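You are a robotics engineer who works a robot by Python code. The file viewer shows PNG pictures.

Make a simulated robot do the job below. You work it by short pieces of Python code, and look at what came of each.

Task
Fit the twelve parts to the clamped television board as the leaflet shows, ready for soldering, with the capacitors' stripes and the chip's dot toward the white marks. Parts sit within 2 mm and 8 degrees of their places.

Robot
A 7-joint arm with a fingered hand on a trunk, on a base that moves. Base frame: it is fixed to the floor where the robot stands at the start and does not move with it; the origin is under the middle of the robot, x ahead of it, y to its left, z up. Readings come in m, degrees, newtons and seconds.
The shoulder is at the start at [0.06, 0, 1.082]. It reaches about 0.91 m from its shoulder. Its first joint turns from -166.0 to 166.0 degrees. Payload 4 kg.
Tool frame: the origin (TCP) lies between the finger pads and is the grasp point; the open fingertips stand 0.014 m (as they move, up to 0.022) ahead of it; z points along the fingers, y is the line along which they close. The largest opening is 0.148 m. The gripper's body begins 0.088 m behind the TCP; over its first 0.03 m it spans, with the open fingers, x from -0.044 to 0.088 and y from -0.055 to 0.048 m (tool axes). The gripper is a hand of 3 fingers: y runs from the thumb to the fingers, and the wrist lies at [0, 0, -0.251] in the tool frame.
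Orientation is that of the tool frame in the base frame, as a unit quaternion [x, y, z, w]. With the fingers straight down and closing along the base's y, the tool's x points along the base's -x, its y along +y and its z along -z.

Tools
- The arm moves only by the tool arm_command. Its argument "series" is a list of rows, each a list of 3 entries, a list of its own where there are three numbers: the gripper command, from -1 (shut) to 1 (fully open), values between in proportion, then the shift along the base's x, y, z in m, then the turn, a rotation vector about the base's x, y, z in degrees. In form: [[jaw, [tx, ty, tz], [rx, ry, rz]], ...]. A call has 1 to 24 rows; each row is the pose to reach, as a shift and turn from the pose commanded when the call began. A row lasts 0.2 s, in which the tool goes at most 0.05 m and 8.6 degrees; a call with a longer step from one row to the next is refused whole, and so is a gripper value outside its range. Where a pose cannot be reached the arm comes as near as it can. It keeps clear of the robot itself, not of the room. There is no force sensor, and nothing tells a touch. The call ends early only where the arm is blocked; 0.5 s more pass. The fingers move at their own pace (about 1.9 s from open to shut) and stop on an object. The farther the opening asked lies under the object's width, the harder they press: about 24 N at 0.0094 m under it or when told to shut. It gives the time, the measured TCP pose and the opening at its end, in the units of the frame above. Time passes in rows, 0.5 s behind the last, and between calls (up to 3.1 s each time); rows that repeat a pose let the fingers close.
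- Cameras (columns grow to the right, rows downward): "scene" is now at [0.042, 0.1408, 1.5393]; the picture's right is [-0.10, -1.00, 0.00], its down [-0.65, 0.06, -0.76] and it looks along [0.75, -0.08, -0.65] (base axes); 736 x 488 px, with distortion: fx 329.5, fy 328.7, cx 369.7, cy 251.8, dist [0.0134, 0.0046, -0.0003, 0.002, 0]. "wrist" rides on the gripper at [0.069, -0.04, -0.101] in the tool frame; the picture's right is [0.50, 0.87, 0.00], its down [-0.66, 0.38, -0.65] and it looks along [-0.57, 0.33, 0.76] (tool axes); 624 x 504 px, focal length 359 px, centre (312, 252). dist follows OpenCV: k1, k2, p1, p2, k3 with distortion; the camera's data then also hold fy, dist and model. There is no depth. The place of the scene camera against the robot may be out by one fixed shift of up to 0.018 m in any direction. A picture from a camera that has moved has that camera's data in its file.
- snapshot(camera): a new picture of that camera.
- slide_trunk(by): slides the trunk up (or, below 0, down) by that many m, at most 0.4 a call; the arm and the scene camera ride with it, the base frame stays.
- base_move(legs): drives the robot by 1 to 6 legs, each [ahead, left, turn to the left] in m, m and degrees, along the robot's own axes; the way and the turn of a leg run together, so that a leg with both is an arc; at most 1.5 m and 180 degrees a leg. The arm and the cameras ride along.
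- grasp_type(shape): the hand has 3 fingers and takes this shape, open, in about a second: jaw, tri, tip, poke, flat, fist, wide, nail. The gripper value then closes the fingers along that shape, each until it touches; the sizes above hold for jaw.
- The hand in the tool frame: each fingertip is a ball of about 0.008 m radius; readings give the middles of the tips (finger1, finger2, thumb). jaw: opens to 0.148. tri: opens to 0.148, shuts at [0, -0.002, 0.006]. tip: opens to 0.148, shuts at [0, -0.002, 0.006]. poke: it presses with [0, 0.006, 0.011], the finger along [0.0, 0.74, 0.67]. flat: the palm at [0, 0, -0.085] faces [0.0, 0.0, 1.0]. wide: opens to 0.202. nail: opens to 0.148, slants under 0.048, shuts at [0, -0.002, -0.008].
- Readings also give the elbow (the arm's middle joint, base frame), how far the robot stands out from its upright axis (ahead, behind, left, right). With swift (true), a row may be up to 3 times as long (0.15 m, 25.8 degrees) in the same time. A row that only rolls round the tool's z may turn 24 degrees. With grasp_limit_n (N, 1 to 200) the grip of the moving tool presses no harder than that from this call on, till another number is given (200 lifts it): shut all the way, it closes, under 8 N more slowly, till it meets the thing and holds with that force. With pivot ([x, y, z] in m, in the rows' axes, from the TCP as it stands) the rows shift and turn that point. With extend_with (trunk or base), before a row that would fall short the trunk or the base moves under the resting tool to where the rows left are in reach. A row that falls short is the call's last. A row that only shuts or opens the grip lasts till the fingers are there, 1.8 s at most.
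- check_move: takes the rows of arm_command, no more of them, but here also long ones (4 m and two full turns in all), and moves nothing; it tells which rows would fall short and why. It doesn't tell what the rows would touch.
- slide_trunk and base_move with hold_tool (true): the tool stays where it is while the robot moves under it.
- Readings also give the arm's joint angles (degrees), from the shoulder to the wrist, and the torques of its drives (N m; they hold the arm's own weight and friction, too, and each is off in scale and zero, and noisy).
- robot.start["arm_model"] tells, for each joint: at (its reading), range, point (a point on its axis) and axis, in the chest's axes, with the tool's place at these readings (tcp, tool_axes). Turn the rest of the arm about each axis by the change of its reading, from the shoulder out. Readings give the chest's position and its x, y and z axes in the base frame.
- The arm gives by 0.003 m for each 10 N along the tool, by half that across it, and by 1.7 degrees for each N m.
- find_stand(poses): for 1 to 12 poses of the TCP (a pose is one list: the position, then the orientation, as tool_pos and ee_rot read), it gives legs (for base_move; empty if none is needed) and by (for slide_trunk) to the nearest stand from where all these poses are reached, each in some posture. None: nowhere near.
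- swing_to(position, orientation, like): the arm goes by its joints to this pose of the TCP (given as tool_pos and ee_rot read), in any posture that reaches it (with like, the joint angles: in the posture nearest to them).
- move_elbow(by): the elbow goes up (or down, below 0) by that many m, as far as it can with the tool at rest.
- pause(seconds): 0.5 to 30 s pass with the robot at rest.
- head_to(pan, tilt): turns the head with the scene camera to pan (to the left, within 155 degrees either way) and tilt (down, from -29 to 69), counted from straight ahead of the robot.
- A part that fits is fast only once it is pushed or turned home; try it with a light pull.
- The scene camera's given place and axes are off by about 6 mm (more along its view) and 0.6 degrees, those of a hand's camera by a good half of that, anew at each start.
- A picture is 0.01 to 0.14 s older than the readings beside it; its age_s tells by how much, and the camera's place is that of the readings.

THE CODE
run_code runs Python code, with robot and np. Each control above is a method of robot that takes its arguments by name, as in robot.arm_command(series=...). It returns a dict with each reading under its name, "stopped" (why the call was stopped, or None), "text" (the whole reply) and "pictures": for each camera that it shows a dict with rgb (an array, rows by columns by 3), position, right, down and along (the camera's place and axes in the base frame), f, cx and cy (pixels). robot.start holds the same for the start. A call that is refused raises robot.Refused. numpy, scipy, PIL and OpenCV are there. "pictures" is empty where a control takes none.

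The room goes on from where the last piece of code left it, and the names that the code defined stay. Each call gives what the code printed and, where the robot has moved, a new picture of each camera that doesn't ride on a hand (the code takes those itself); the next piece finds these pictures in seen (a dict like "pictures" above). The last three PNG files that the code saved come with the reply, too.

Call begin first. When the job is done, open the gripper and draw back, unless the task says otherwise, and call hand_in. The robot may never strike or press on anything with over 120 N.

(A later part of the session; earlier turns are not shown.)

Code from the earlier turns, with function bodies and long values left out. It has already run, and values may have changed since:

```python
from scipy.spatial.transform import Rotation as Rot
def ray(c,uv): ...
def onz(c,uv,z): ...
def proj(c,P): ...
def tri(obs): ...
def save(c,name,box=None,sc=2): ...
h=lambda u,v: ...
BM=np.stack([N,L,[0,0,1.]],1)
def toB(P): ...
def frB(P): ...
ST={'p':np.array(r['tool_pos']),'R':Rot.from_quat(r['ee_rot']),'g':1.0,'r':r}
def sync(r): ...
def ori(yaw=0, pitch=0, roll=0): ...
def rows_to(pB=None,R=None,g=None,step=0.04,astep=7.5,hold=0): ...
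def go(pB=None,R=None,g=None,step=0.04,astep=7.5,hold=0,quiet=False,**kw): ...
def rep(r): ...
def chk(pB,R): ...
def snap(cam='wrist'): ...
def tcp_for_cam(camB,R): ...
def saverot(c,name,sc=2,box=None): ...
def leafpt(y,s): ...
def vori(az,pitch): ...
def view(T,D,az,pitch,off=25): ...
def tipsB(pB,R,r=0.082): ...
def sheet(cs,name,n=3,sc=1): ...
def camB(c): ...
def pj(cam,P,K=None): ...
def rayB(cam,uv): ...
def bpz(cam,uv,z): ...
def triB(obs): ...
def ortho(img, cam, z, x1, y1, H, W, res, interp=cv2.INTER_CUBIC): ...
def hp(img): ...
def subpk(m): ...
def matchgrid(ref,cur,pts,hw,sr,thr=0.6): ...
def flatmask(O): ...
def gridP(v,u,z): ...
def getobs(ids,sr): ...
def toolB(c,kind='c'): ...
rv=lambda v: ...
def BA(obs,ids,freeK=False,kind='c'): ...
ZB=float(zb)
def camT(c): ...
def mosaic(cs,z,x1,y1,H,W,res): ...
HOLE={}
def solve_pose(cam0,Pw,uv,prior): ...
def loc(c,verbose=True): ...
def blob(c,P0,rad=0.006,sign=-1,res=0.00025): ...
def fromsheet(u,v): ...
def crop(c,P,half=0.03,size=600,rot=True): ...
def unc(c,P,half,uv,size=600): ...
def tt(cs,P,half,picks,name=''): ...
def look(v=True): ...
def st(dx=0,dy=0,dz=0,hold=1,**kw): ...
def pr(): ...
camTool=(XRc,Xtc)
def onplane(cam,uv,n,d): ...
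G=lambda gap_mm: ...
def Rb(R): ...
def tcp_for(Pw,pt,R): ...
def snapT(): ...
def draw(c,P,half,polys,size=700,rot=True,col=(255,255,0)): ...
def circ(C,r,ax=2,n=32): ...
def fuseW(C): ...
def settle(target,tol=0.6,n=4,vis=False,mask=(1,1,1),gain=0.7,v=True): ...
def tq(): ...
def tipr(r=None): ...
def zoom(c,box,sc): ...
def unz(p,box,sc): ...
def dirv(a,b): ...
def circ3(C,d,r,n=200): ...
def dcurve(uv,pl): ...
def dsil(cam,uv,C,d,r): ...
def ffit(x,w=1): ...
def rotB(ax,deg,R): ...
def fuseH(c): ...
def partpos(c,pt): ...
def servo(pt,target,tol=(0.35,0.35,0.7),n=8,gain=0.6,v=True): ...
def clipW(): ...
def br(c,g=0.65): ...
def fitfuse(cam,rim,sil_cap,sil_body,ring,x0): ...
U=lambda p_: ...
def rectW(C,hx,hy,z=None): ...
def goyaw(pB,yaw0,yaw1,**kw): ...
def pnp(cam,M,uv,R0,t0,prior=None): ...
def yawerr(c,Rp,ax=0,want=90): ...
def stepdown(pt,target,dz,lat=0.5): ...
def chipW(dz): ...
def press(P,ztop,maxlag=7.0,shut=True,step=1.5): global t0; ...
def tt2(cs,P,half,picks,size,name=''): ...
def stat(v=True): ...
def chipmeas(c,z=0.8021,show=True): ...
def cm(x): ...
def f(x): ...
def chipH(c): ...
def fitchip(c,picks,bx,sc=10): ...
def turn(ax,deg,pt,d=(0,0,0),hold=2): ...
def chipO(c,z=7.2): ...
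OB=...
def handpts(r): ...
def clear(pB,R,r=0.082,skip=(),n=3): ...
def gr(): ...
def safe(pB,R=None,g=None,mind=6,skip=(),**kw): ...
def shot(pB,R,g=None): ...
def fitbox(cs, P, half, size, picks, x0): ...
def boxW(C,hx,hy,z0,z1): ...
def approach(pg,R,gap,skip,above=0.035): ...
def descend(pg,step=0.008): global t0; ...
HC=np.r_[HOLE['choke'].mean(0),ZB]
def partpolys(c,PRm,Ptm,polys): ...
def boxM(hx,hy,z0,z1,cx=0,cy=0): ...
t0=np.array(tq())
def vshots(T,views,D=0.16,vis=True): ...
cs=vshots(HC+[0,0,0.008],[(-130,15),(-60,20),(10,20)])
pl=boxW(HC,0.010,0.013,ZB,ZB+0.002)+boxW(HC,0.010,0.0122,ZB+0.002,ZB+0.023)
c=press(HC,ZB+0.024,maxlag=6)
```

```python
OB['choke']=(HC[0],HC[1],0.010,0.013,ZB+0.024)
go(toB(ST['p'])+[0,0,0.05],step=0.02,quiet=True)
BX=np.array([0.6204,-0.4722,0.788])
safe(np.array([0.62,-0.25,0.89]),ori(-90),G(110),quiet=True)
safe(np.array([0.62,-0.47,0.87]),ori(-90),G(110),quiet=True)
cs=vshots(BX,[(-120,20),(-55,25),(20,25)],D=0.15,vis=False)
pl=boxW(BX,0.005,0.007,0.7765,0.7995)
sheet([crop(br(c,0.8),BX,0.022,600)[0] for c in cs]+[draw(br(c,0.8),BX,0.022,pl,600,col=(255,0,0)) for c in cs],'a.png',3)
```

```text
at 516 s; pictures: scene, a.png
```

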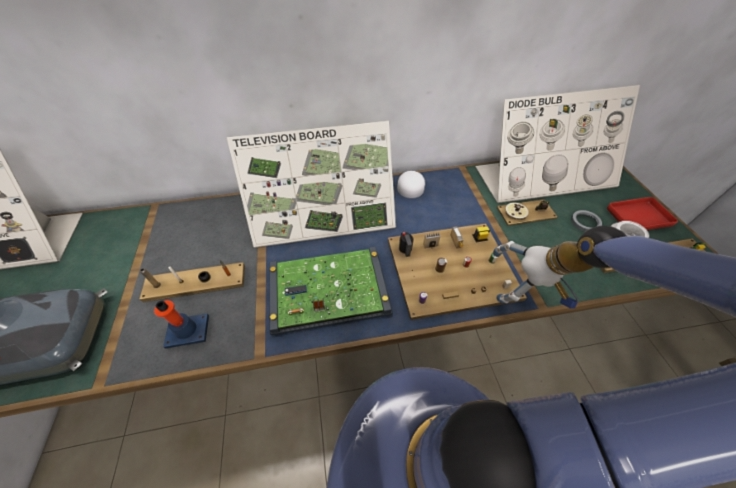

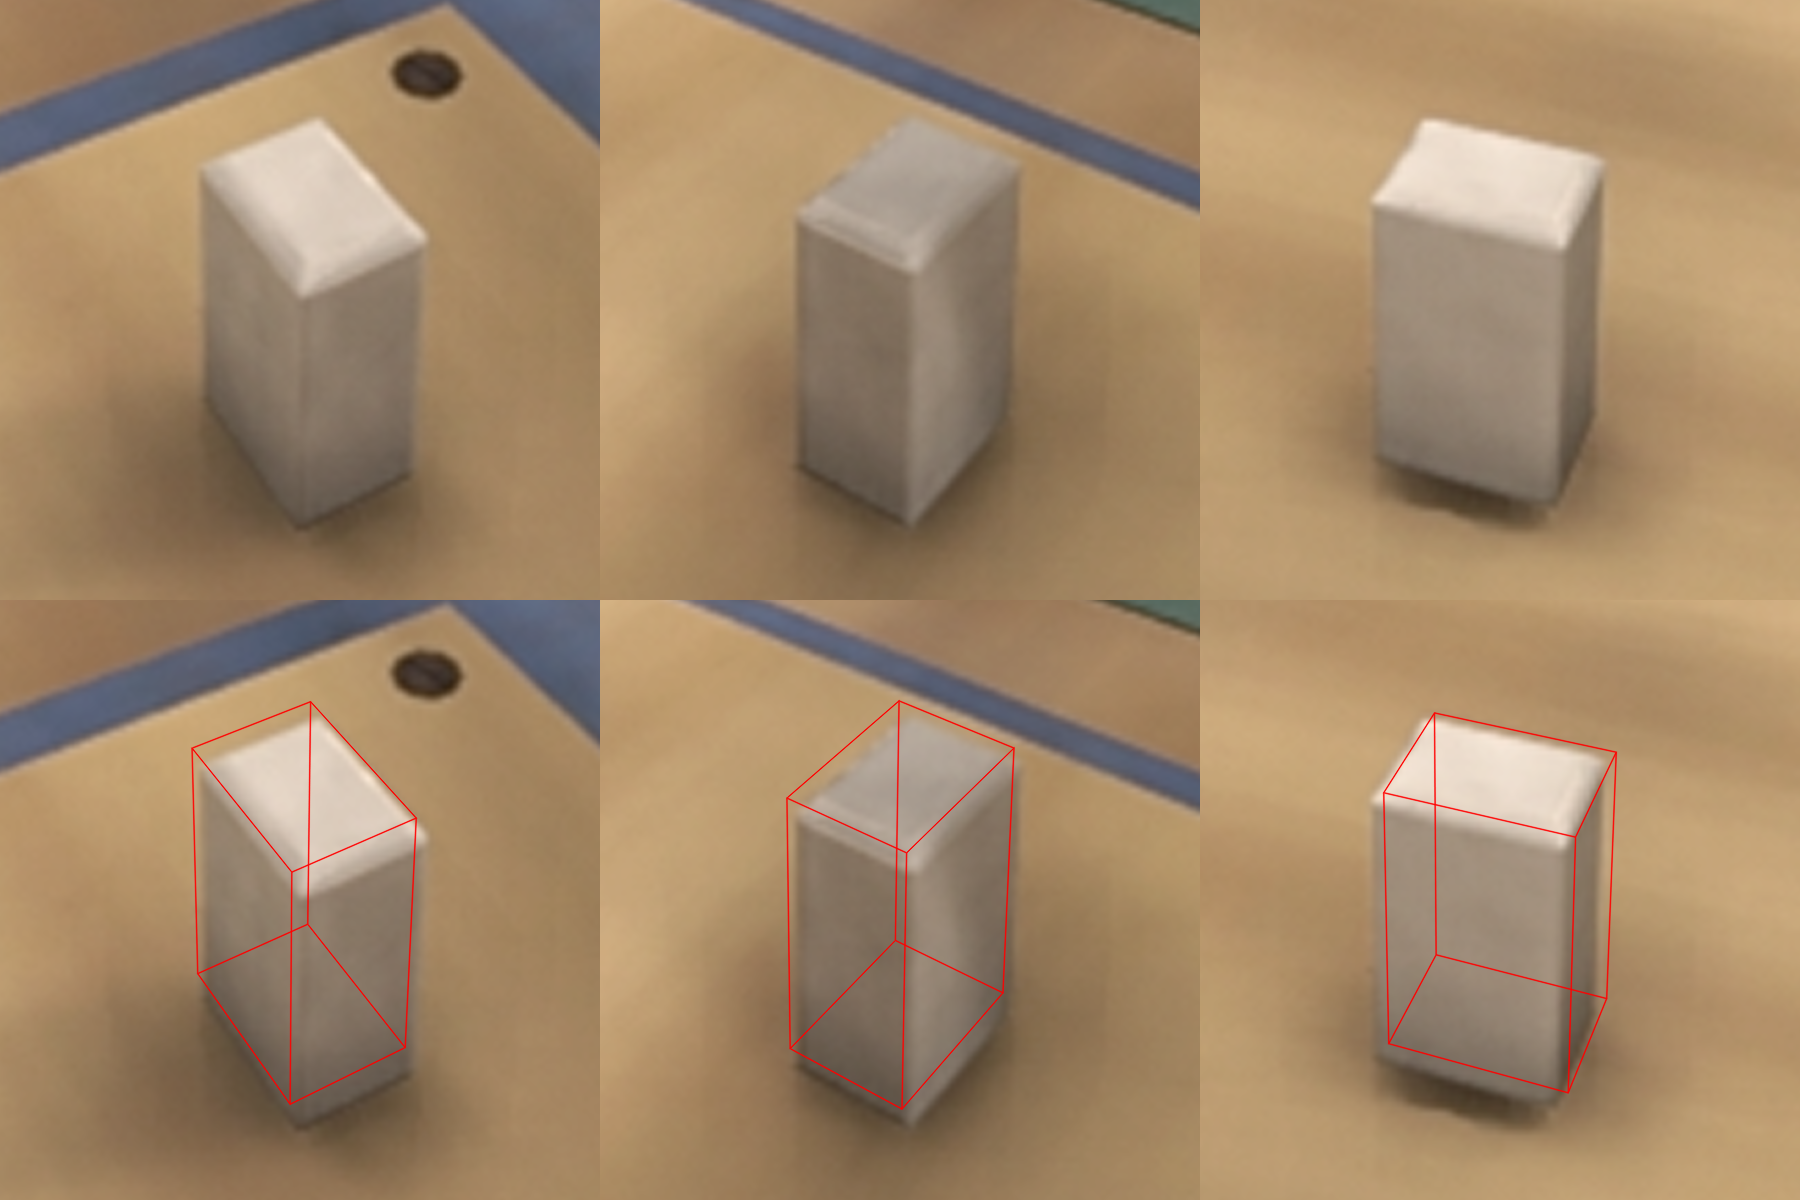

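```python
pk=[[(1,1,1,303,298),(1,1,0,300,528),(1,-1,1,201,172),(1,-1,0,206,398),(-1,1,1,428,240),(-1,1,0,411,473)],
[(-1,1,1,315,273),(-1,1,0,310,527),(1,1,1,197,217),(1,1,0,199,467),(-1,-1,1,421,166),(-1,-1,0,409,410)],
[(-1,-1,1,364,249),(-1,-1,0,356,506),(-1,1,1,172,205),(-1,1,0,177,455),(1,-1,1,405,163),(1,-1,0,396,412)]]
xb=fitbox(cs,BX,0.022,600,pk,[620,-472,5,7,776,798])
R=ori(-90)
pg=tcp_for([xb[0]/1000,xb[1]/1000,xb[4]/1000],[0,-0.0023,0.0215],R);print(pg)
safe(np.array([0.62,-0.47,0.87]),ori(-50),quiet=True)
c=approach(pg,R,28,skip=('boxT',))
pl=boxW([xb[0]/1000,xb[1]/1000,0],xb[2]/1000,xb[3]/1000,xb[4]/1000,xb[5]/1000)
save(draw(br(c,0.8),BX,0.04,pl,800,col=(255,0,0)),'a.png',sc=1)
```

```text
[ 619.96 -471.67    4.97    7.    775.02  798.2 ] off [-0.2 -0.5  0.3  0.2  0.7  0.1 -0.  -0.2 -0.4] res 0.48 [0.4  0.42 0.05 0.05 0.56 0.5 ]
[ 0.6223 -0.4717  0.7965]
clear [(6.5, 'tray'), (18.0, 'table'), (26.0, 'cradle')]
settle 2 [-0.12 -1.17  1.98] cmd-target [-2.52 -0.4   0.8 ]
at 522 s; pictures: scene, a.png
```

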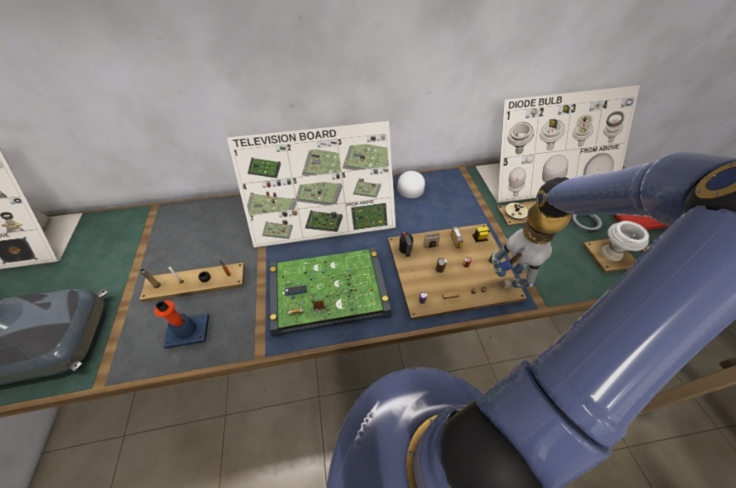

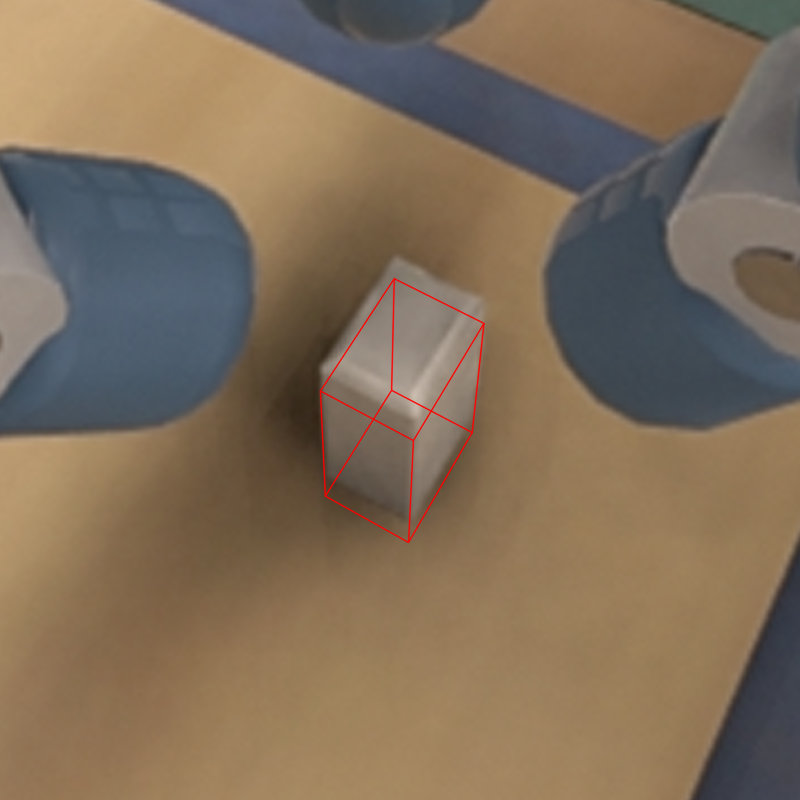

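```python
pg=pg+[0.0004,-0.0007,0.0005]
c=descend(pg)
print(c['tool'][1]*1000,toB(ST['p'])*1000,tipr())
save(draw(br(c,0.8),BX,0.03,pl,900,col=(255,0,0)),'a.png',sc=1)
```

```text
settle 3 [-0.52 -0.02 -1.12] cmd-target [-0.47  0.52 -0.18]
dq [-0.2 -0.3 -0.3  0.1 -0.1 -0.1  0. ]
[ 622.1402 -472.3916  795.9   ] [ 622.186  -471.8508  796.8358] (array([22.6, 21.4, 22.5]), array([6.7, 5.3, 6.1]), 0.0275)
at 525 s; pictures: scene, a.png
```

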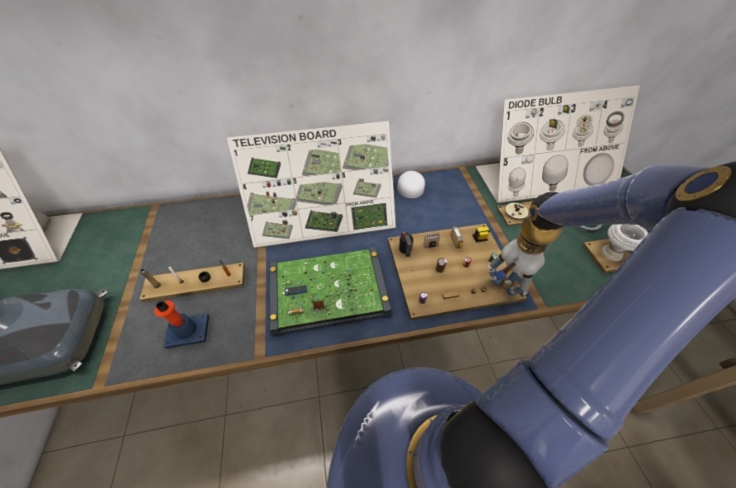

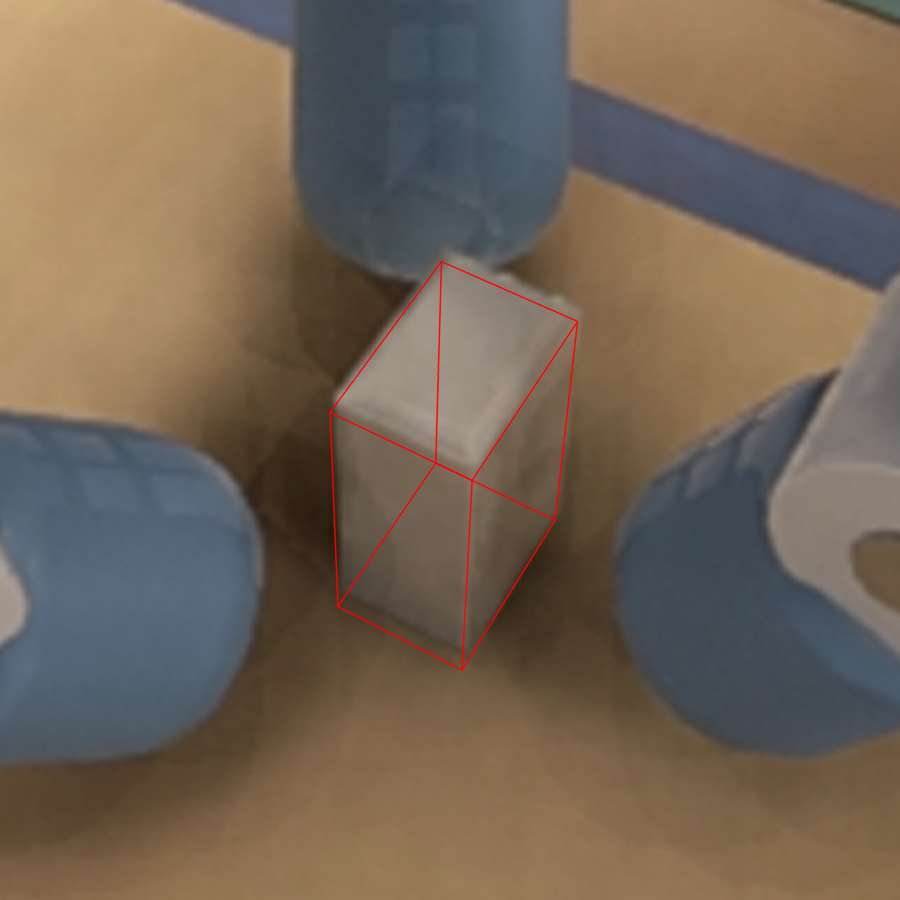

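```python
c_pre=c
go(g=G(8),hold=10,quiet=True,grasp_limit_n=6)
c1=snapT();print(tipr(),(np.array(tq())-t0).round(1),c1['tool'][1]*1000)
go(toB(ST['p'])+[0,0,0.012],step=0.003,hold=1,quiet=True)
c2=snapT();print(tipr(),(np.array(tq())-t0).round(1))
box=(245,135,365,265)
sheet([zoom(br(k,0.7),box,5) for k in (c_pre,c1,c2)],'a.png',3)
```

```text
(array([12.4, 12.3, 14.5]), array([5.3, 4.9, 5.2]), 0.0141) [-0.1 -0.4 -0.3  0.3 -0.  -0.   0. ] [ 622.2288 -472.4379  796.    ]
(array([12.4, 12.3, 14.5]), array([5.3, 4.9, 5.2]), 0.0141) [ 0.  -0.1 -0.2  0.1 -0.  -0.  -0. ]
at 529 s; pictures: scene, a.png
```

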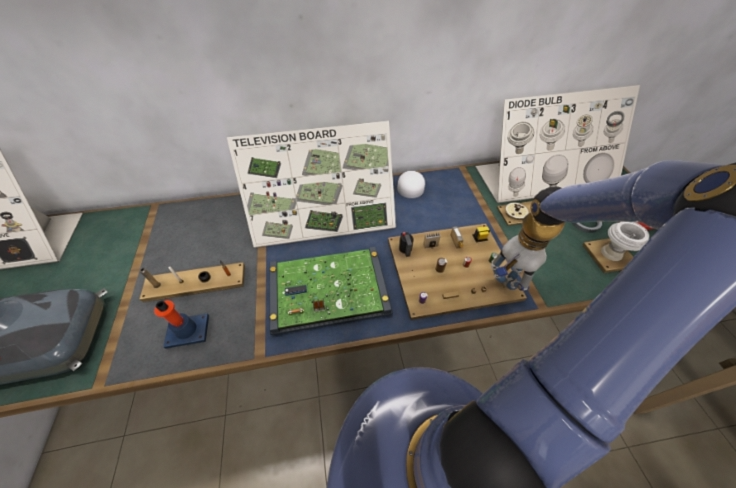

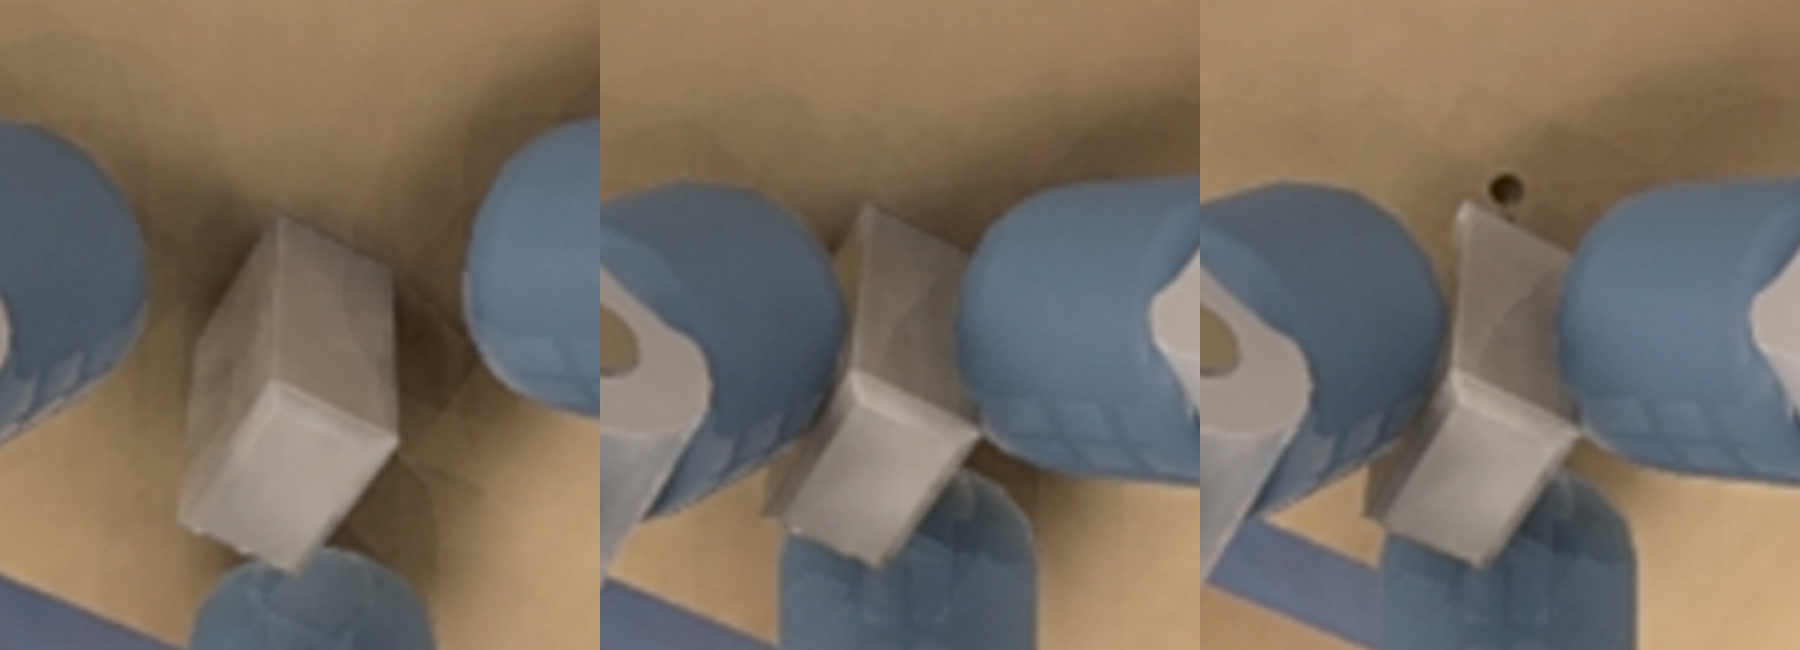

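```python
del OB['boxT']
HBX=np.r_[HOLE['box'].mean(0),ZB]
go(toB(ST['p'])+[0,0,0.07],step=0.015,quiet=True)
safe(np.array([0.65,-0.15,0.885]),quiet=True,step=0.03)
safe(HBX+[0.002,0,0.09],quiet=True,step=0.03)
safe(HBX+[0.002,0,0.045],quiet=True,step=0.015,hold=2)
c=look();print(tipr())
box=(255,165,335,260)
sheet([zoom(br(c_pre,0.7),box,11),zoom(br(c,0.9),box,11)],'a.png',2)
```

```text
loc n 686 med 0.09 tool [701.42  -5.1  834.19] vs read [-0.63  0.15  0.09] vs cmd [-0.04 -1.81 -1.17] [ 0.11  0.2  -0.01]
(array([12.4, 12.3, 14.5]), array([5.3, 4.9, 5.2]), 0.0141)
at 536 s; pictures: scene, a.png
```

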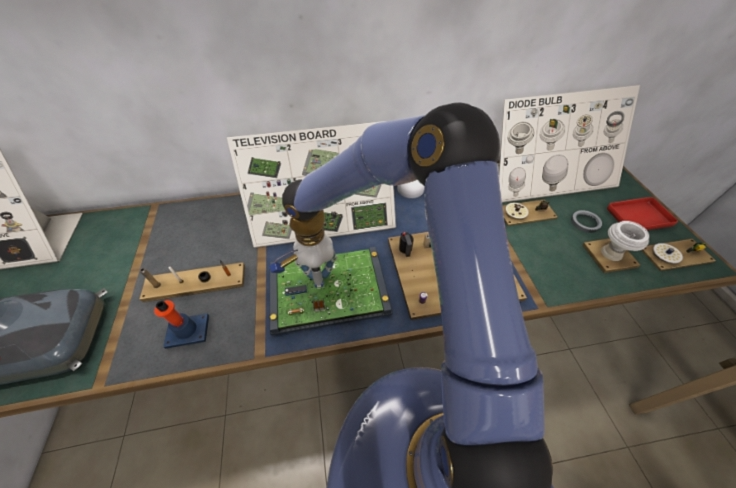

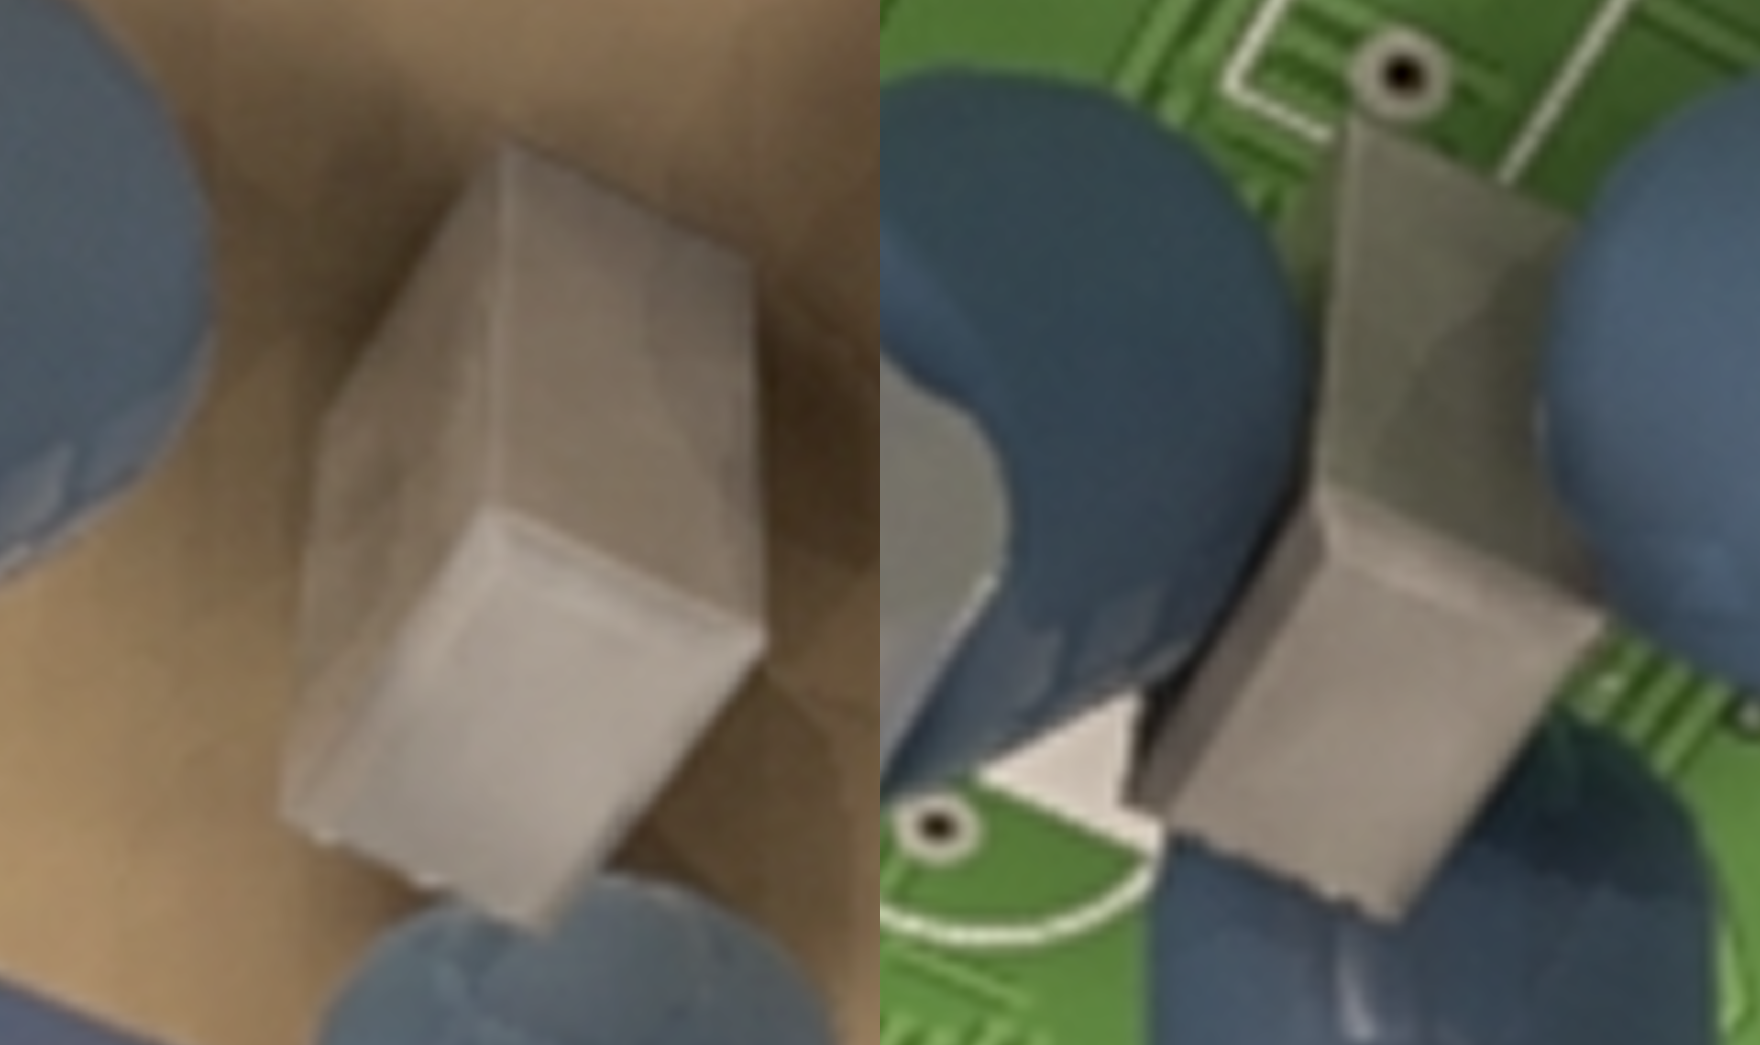

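```python
H=23.0
M=[(7,-5,-H),(7,-5,0),(7,5,-H),(7,5,0),(-7,-5,-H),(-7,-5,0),(-7,5,-H)]
uv=unz([(492,506),(508,140),(768,634),(754,264),(280,812),(325,422),(542,936)],box,11)
R0,t0_=pnp(camTool,M,uv,np.eye(3),np.array([0,-0.002,0.021]))
R0,t0_=pnp(camTool,M,uv,np.eye(3),np.array([0,-0.002,0.0208]),prior=[.01,.01,.02,.01,.01,.0007])
M=[(7,-5,-H),(7,-5,0),(7,5,-H),(-7,-5,-H),(-7,5,-H)]
uv=unz([(438,480),(476,108),(730,618),(238,802),(516,926)],box,11)
PR,Pt=pnp(camTool,M,uv,np.eye(3),np.array([0,-0.002,0.021]))
PR,Pt=pnp(camTool,M,uv,np.eye(3),np.array([0,-0.002,0.0205]),prior=[.1,.1,.1,.01,.01,.0008])
```

```text
pos [-0.89 -1.53 21.52] rot [-0.3 -0.4  0.8] res 0.56 sd [0.2 0.3 0.3] [0.29 0.15 0.49]
pos [-0.76 -1.59 21.33] rot [-0.3 -0.3  0.7] res 0.57 sd [0.2 0.2 0.3] [0.24 0.13 0.4 ]
pos [ 1.01 -3.49 18.71] rot [-1.3 -0.2 -1.1] res 0.14 sd [0.4 0.4 0.4] [0.33 0.18 0.51]
pos [ 0.71 -3.36 19.24] rot [-1.2 -0.1 -1. ] res 0.47 sd [0.4 0.4 0.4] [0.29 0.17 0.43]
at 536 s; pictures: none, as the robot has not moved
```

```python
Pt=np.array([0.42,-3.15,19.7])/1000
def hover(target,Rgoal,h=0.008,tol=(.3,.3,.7)):
    # Rgoal: wanted part axes in bench frame
    c=look(False)
    dR=Rgoal@(c['tool'][0]@PR).T
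    print('rot fix',Rot.from_matrix(dR).as_rotvec(degrees=True).round(2))
    R=Rot.from_matrix(BM@dR@Rb(ST['R']))
    off=toB(ST['p'])-c['tool'][1]
    go(tcp_for(target+[0,0,h+0.002],Pt,R)+off,R,step=0.008,hold=2,quiet=True)
    c=servo(Pt,target+[0,0,h],tol=tol)
    print('rot left',Rot.from_matrix(c['tool'][0]@PR@Rgoal.T).as_rotvec(degrees=True).round(2))
    return c
def lower(target,n=10,dz=-1.0,maxlag=2.0,lat=0.5):
    global t0,lagz0
    for k in range(n):
        c=stepdown(Pt,target,dz,lat)
        lag=(c['tool'][1]-toB(ST['p']))[2]*1000-lagz0
        if lag>maxlag: break
    return c
def zero():
    global t0,lagz0
    t0=np.array(tq());c=look(False);lagz0=(c['tool'][1]-toB(ST['p']))[2]*1000;print('lag0',round(lagz0,2))
c=hover(HBX,Rb(ori(-90)));zero()
c=lower(HBX,10)
def showfit(c,T,polys,holes,half=0.025,size=800,g=0.8):
    pl=partpolys(c,PR,Pt,polys)+[[np.r_[h,ZB]] for h in holes]
    sheet([crop(br(c,g),T,half,size)[0],draw(br(c,g),T,half,pl,size)],'a.png',2)
showfit(c,HBX+[0,0,0.012],boxM(7,5,0,-23),HOLE['box'])
```

```text
rot fix [-0.05  0.96 -1.01]
servo 3 err [0.07 0.17 0.67] ok True tq [0.59, -11.87, 4.29, -3.96, 0.04, 0.17, 0.02] gap 0.0141
rot left [ 0.1  -0.4   0.08]
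lag0 0.14
part [0.23 1.16 7.63] lag [1.6 0.6 0.1] dq [ 0.2 -0.4  0.3  0.1  0.1 -0.2] (array([12.4, 12.4, 14.5]), array([5.3, 5.5, 5.2]), 0.0137)
part [0.14 0.04 7.11] lag [ 1.6 -0.   0.6] dq [ 0.3  0.3 -0.2  0.5 -0.  -0. ] (array([12.4, 12.4, 14.5]), array([5.3, 5.5, 5.2]), 0.0137)
part [-0.53  0.27  6.55] lag [1.  0.2 1. ] dq [-0.1  0.6 -0.3  0.8  0.1  0.1] (array([12.4, 12.4, 14.5]), array([5.3, 5.5, 5.2]), 0.0138)
part [-0.4   0.35  6.25] lag [0.9 0.4 1.7] dq [-0.2  1.  -0.4  0.6  0.1  0.1] (array([12.4, 12.4, 14.5]), array([5.3, 5.5, 5.2]), 0.0138)
part [ 0.03 -0.17  5.46] lag [1.1 0.1 1.9] dq [-0.4  1.3 -0.8  0.4 -0.   0.1] (array([12.4, 12.4, 14.5]), array([5.3, 5.5, 5.2]), 0.0138)
part [-0.62  0.44  4.8 ] lag [0.5 0.6 2.3] dq [-0.3  1.3 -0.8  1.4  0.1 -0.1] (array([12.4, 12.4, 13. ]), array([5.3, 5.5, 4.8]), 0.0138)
at 542 s; pictures: scene, a.png
```

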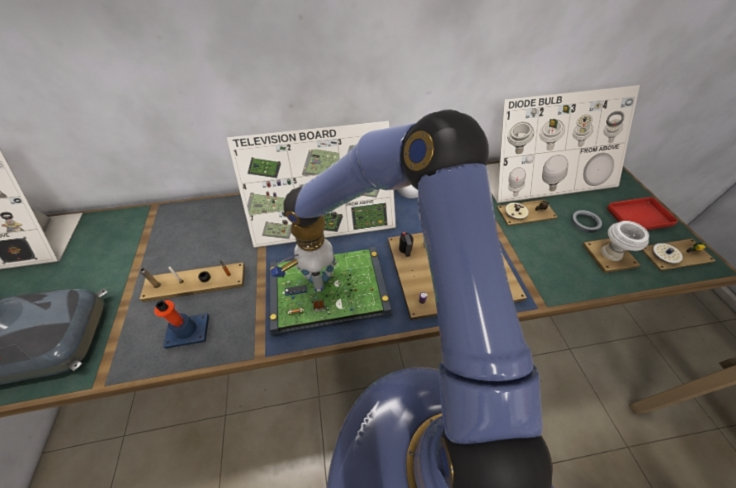

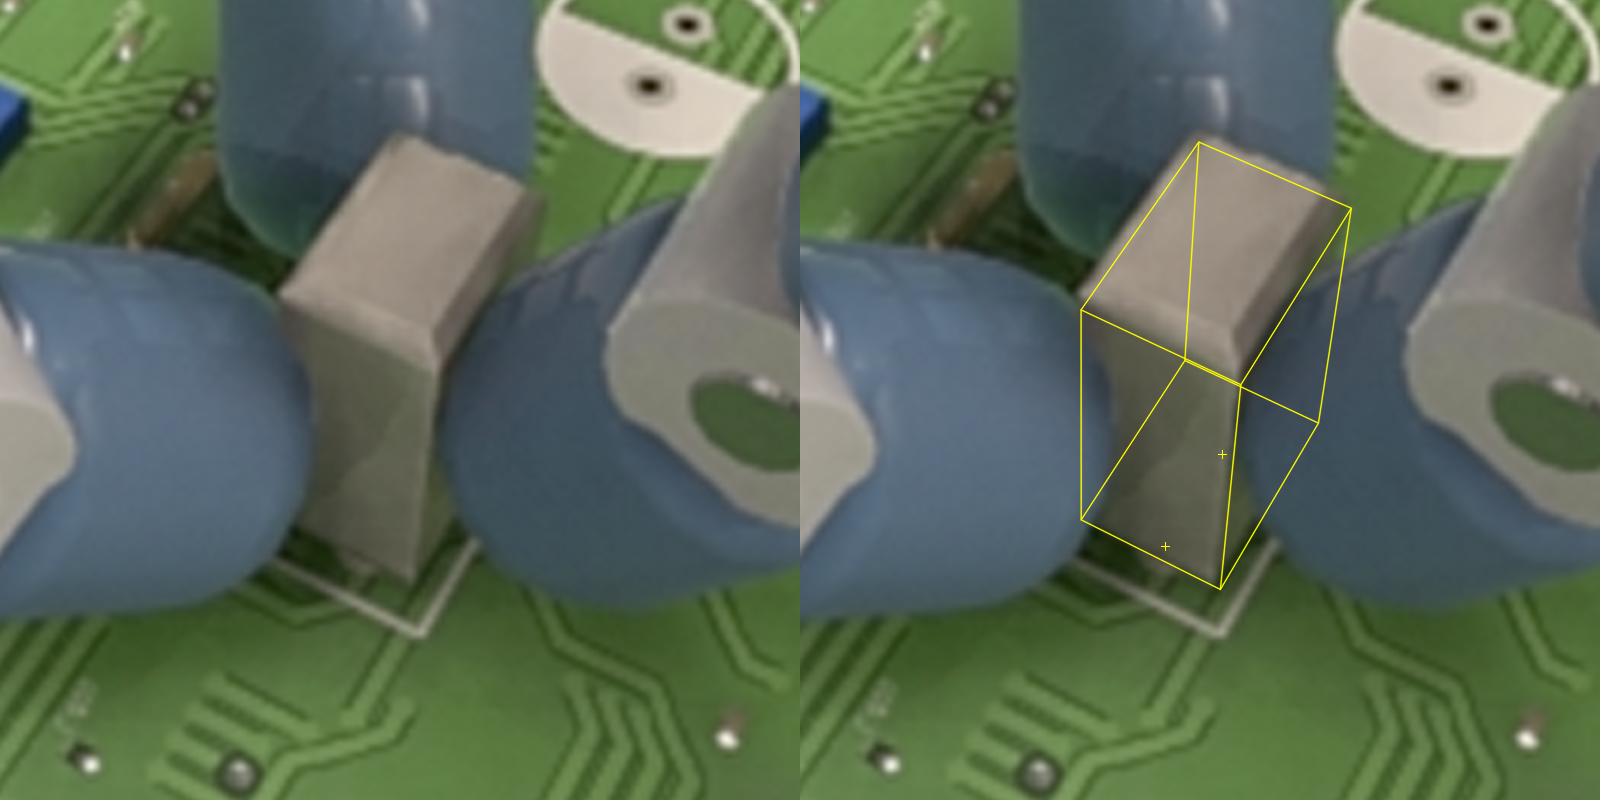

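```python
T=HBX+[0,0,0.012]
for L in (5,6,7):
    P=onplane(*unc(c,T,0.025,(416,581),800),[0,0,1],ZB+L/1000);print(L,((P-HBX)*1000-[-5,7,0]).round(2))
cc=c
st(0,0,5,hold=2)
c=look();print(tipr(),(partpos(c,Pt)-HBX)*1000)
box=(255,165,335,260)
sheet([zoom(br(cc,0.7),box,11),zoom(br(c,0.7),box,11)],'a.png',2)
```

```text
5 [-0.2   0.17  5.  ]
6 [-0.42  0.67  6.  ]
7 [-0.64  1.17  7.  ]
loc n 629 med 0.09 tool [702.28  -4.23 817.44] vs read [ 0.66  0.13 -0.56] vs cmd [ 0.53 -0.22 -0.1 ] [ 0.21 -0.21  0.07]
(array([12.4, 12.4, 13.9]), array([5.3, 5.5, 6. ]), 0.0134) [-0.5781 -0.4046  7.428 ]
at 543 s; pictures: scene, a.png
```

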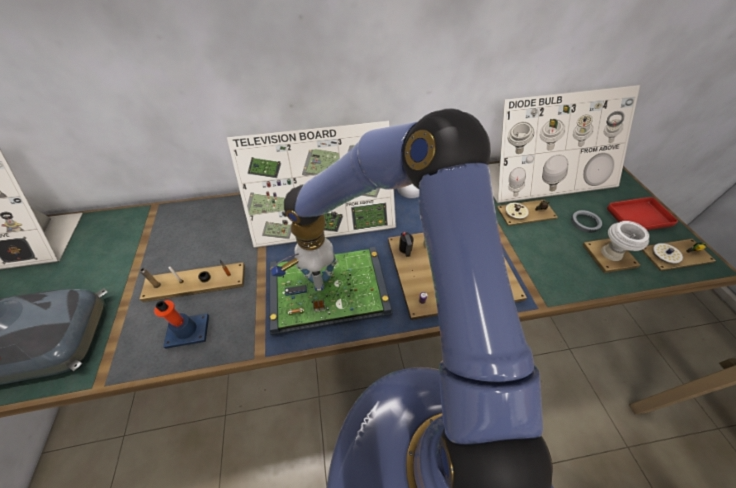

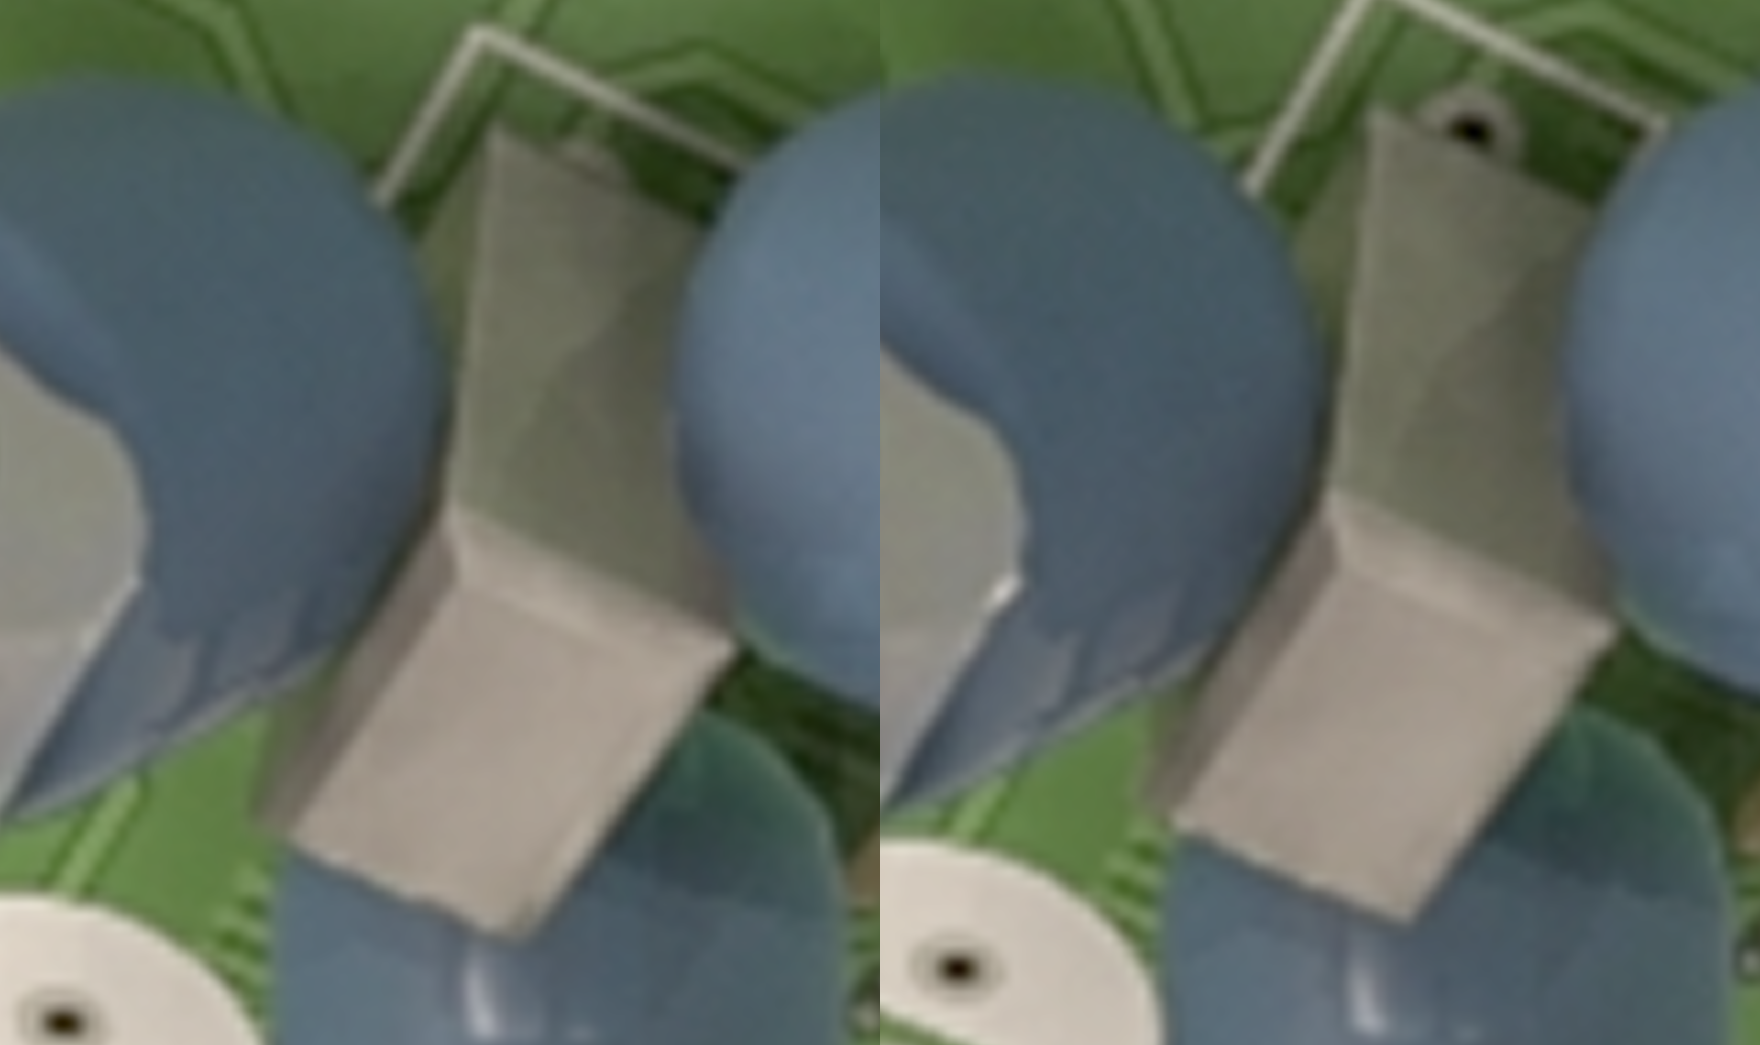

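```python
st(0,0,3,hold=2)
c=look();print(tipr(),(partpos(c,Pt)-HBX)*1000)
sheet([zoom(br(c,0.7),box,11)],'a.png',1)
```

```text
loc n 653 med 0.09 tool [702.73  -3.99 821.09] vs read [-0.75 -0.58 -0.11] vs cmd [0.98 0.01 0.55] [ 0.2  -0.16  0.1 ]
(array([12.9, 12.4, 13.9]), array([6.1, 5.5, 6. ]), 0.0133) [-0.1514 -0.1737 11.0807]
at 544 s; pictures: scene, a.png
```

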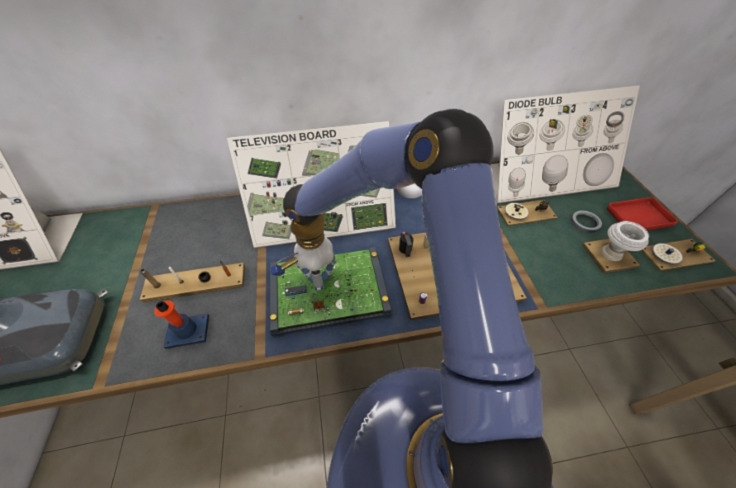

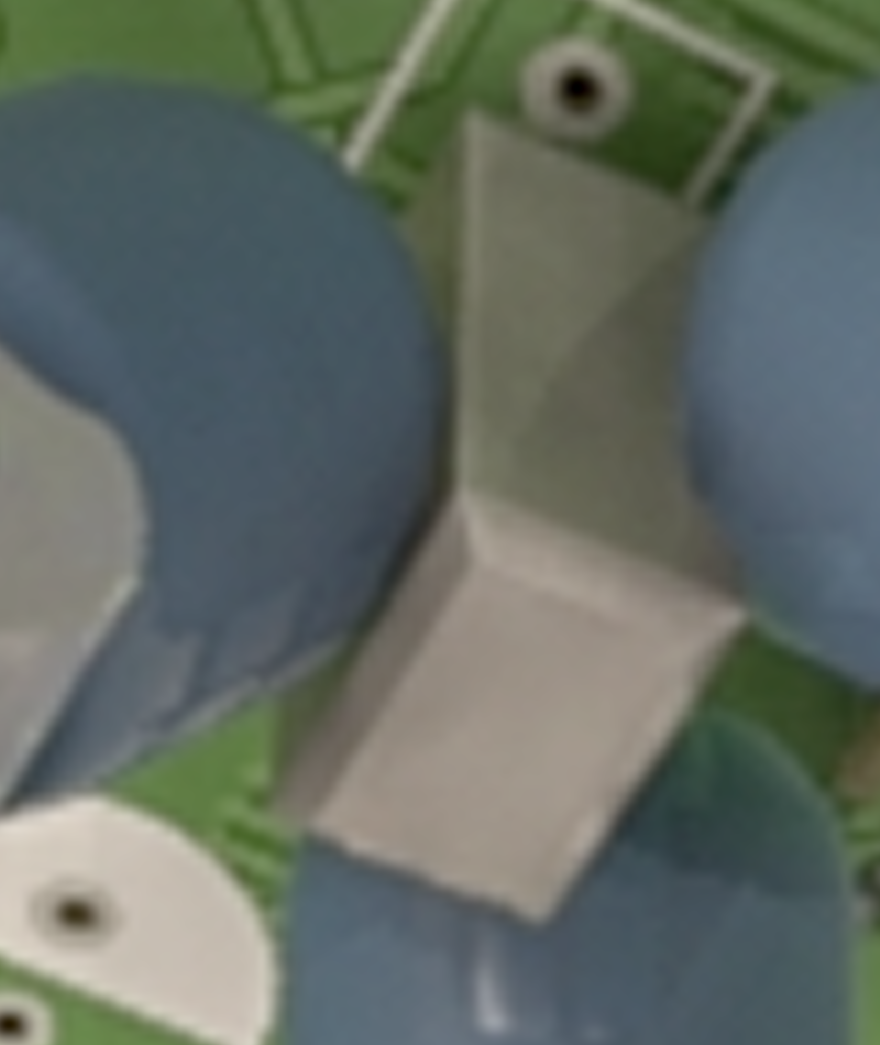

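```python
uv=unz([(462,484),(471,108),(750,614),(268,808),(546,926)],box,11)
PR,Pt=pnp(camTool,M,uv,np.eye(3),np.array([0,-0.002,0.021]))
PR,Pt=pnp(camTool,M,uv,np.eye(3),np.array([0,-0.002,0.020]),prior=[.1,.1,.1,.01,.01,.0004])
c=hover(HBX,Rb(ori(-90)),h=0.0095,tol=(.25,.25,.6));zero()
c=lower(HBX,5,dz=-0.8,maxlag=1.3)
showfit(c,HBX+[0,0,0.012],boxM(7,5,0,-23),HOLE['box'])
```

```text
pos [ 0.74 -3.38 19.33] rot [ 0.8 -0.7 -1.9] res 0.4 sd [0.4 0.4 0.4] [0.33 0.18 0.52]
pos [ 0.5  -3.27 19.75] rot [ 0.9 -0.6 -1.9] res 0.54 sd [0.4 0.4 0.4] [0.23 0.15 0.32]
rot fix [ 0.42 -1.66 -0.97]
servo 7 err [ 0.23  0.48 -0.5 ] ok True tq [0.59, -12.0, 4.45, -4.18, -0.02, -0.02, 0.0] gap 0.0138
rot left [-0.2   0.3   0.09]
lag0 -0.57
part [-0.64 -0.24  8.8 ] lag [0.3 0.1 0. ] dq [-0.   0.2 -0.   0.4  0.1  0.2] (array([12.4, 12.4, 13.9]), array([5. , 5.5, 6. ]), 0.0139)
part [-0.46 -0.22  8.73] lag [0.2 0.  0.8] dq [-0.1  0.4 -0.1  0.3  0.1  0.1] (array([12.4, 12.4, 13.9]), array([5. , 5.5, 6. ]), 0.0139)
at 550 s; pictures: scene, a.png
```

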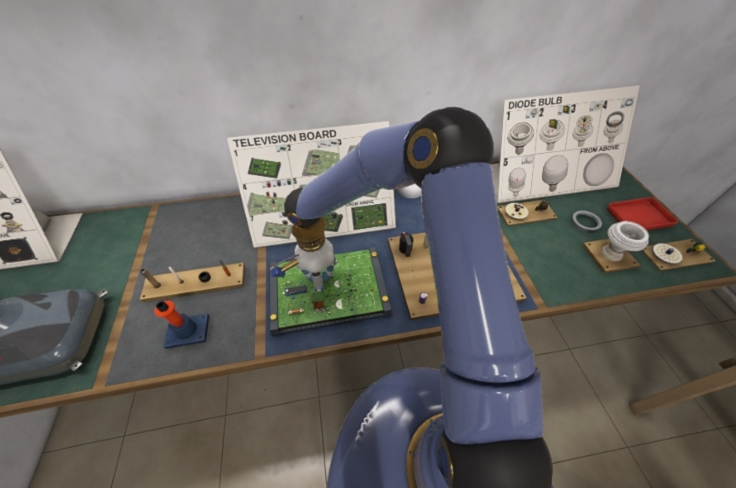

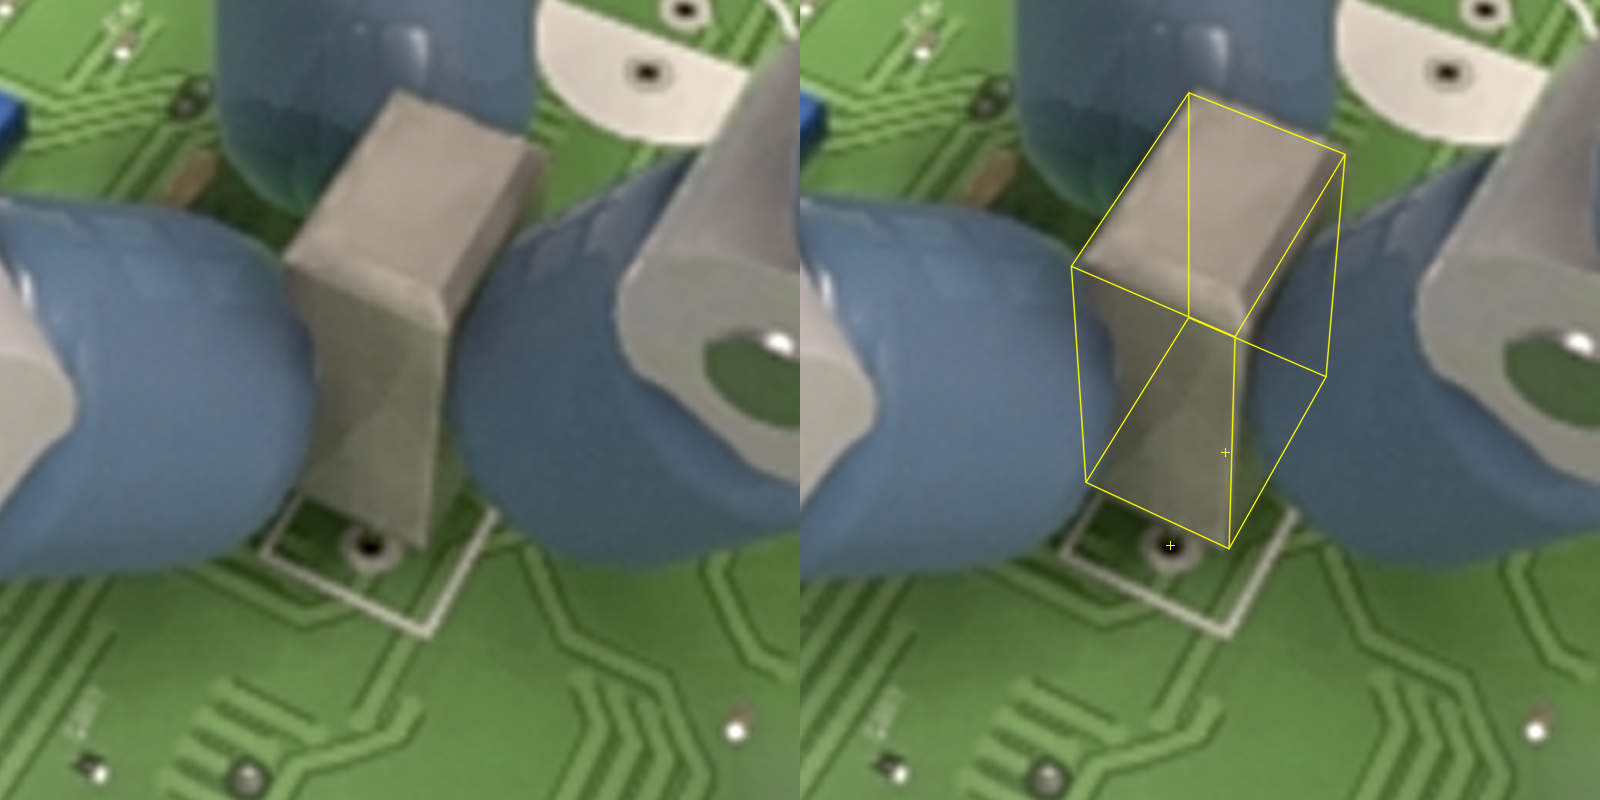

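```python
Tb=np.array([0.62,-0.4717,0.777])
ims=[crop(br(k,0.55),Tb,0.012,600)[0] for k in cs]
hs=[circ([0.61996,-0.47167+s*0.004,0.7745],0.0011) for s in (-1,1)]+boxW(Tb,0.005,0.007,0.775,0.798)
ims+=[draw(br(k,0.55),Tb,0.012,hs,600) for k in cs]
sheet(ims,'a.png',3)
# hole seen after the lift
for z in (0.7725,0.7735,0.7745,0.7755):
    print(z,onplane(c2['cam'],unz((306,188),(245,135,365,265),5),[0,0,1],z)*1000)
print(c2['tool'][1]*1000,c1['tool'][1]*1000)
```

```text
0.7725 [ 619.5585 -469.0942  772.5   ]
0.7735 [ 619.309  -468.6157  773.5   ]
0.7745 [ 619.0595 -468.1372  774.5   ]
0.7755 [ 618.81   -467.6586  775.5   ]
[ 621.7636 -470.9534  808.8   ] [ 622.2288 -472.4379  796.    ]
at 550 s; pictures: a.png
```

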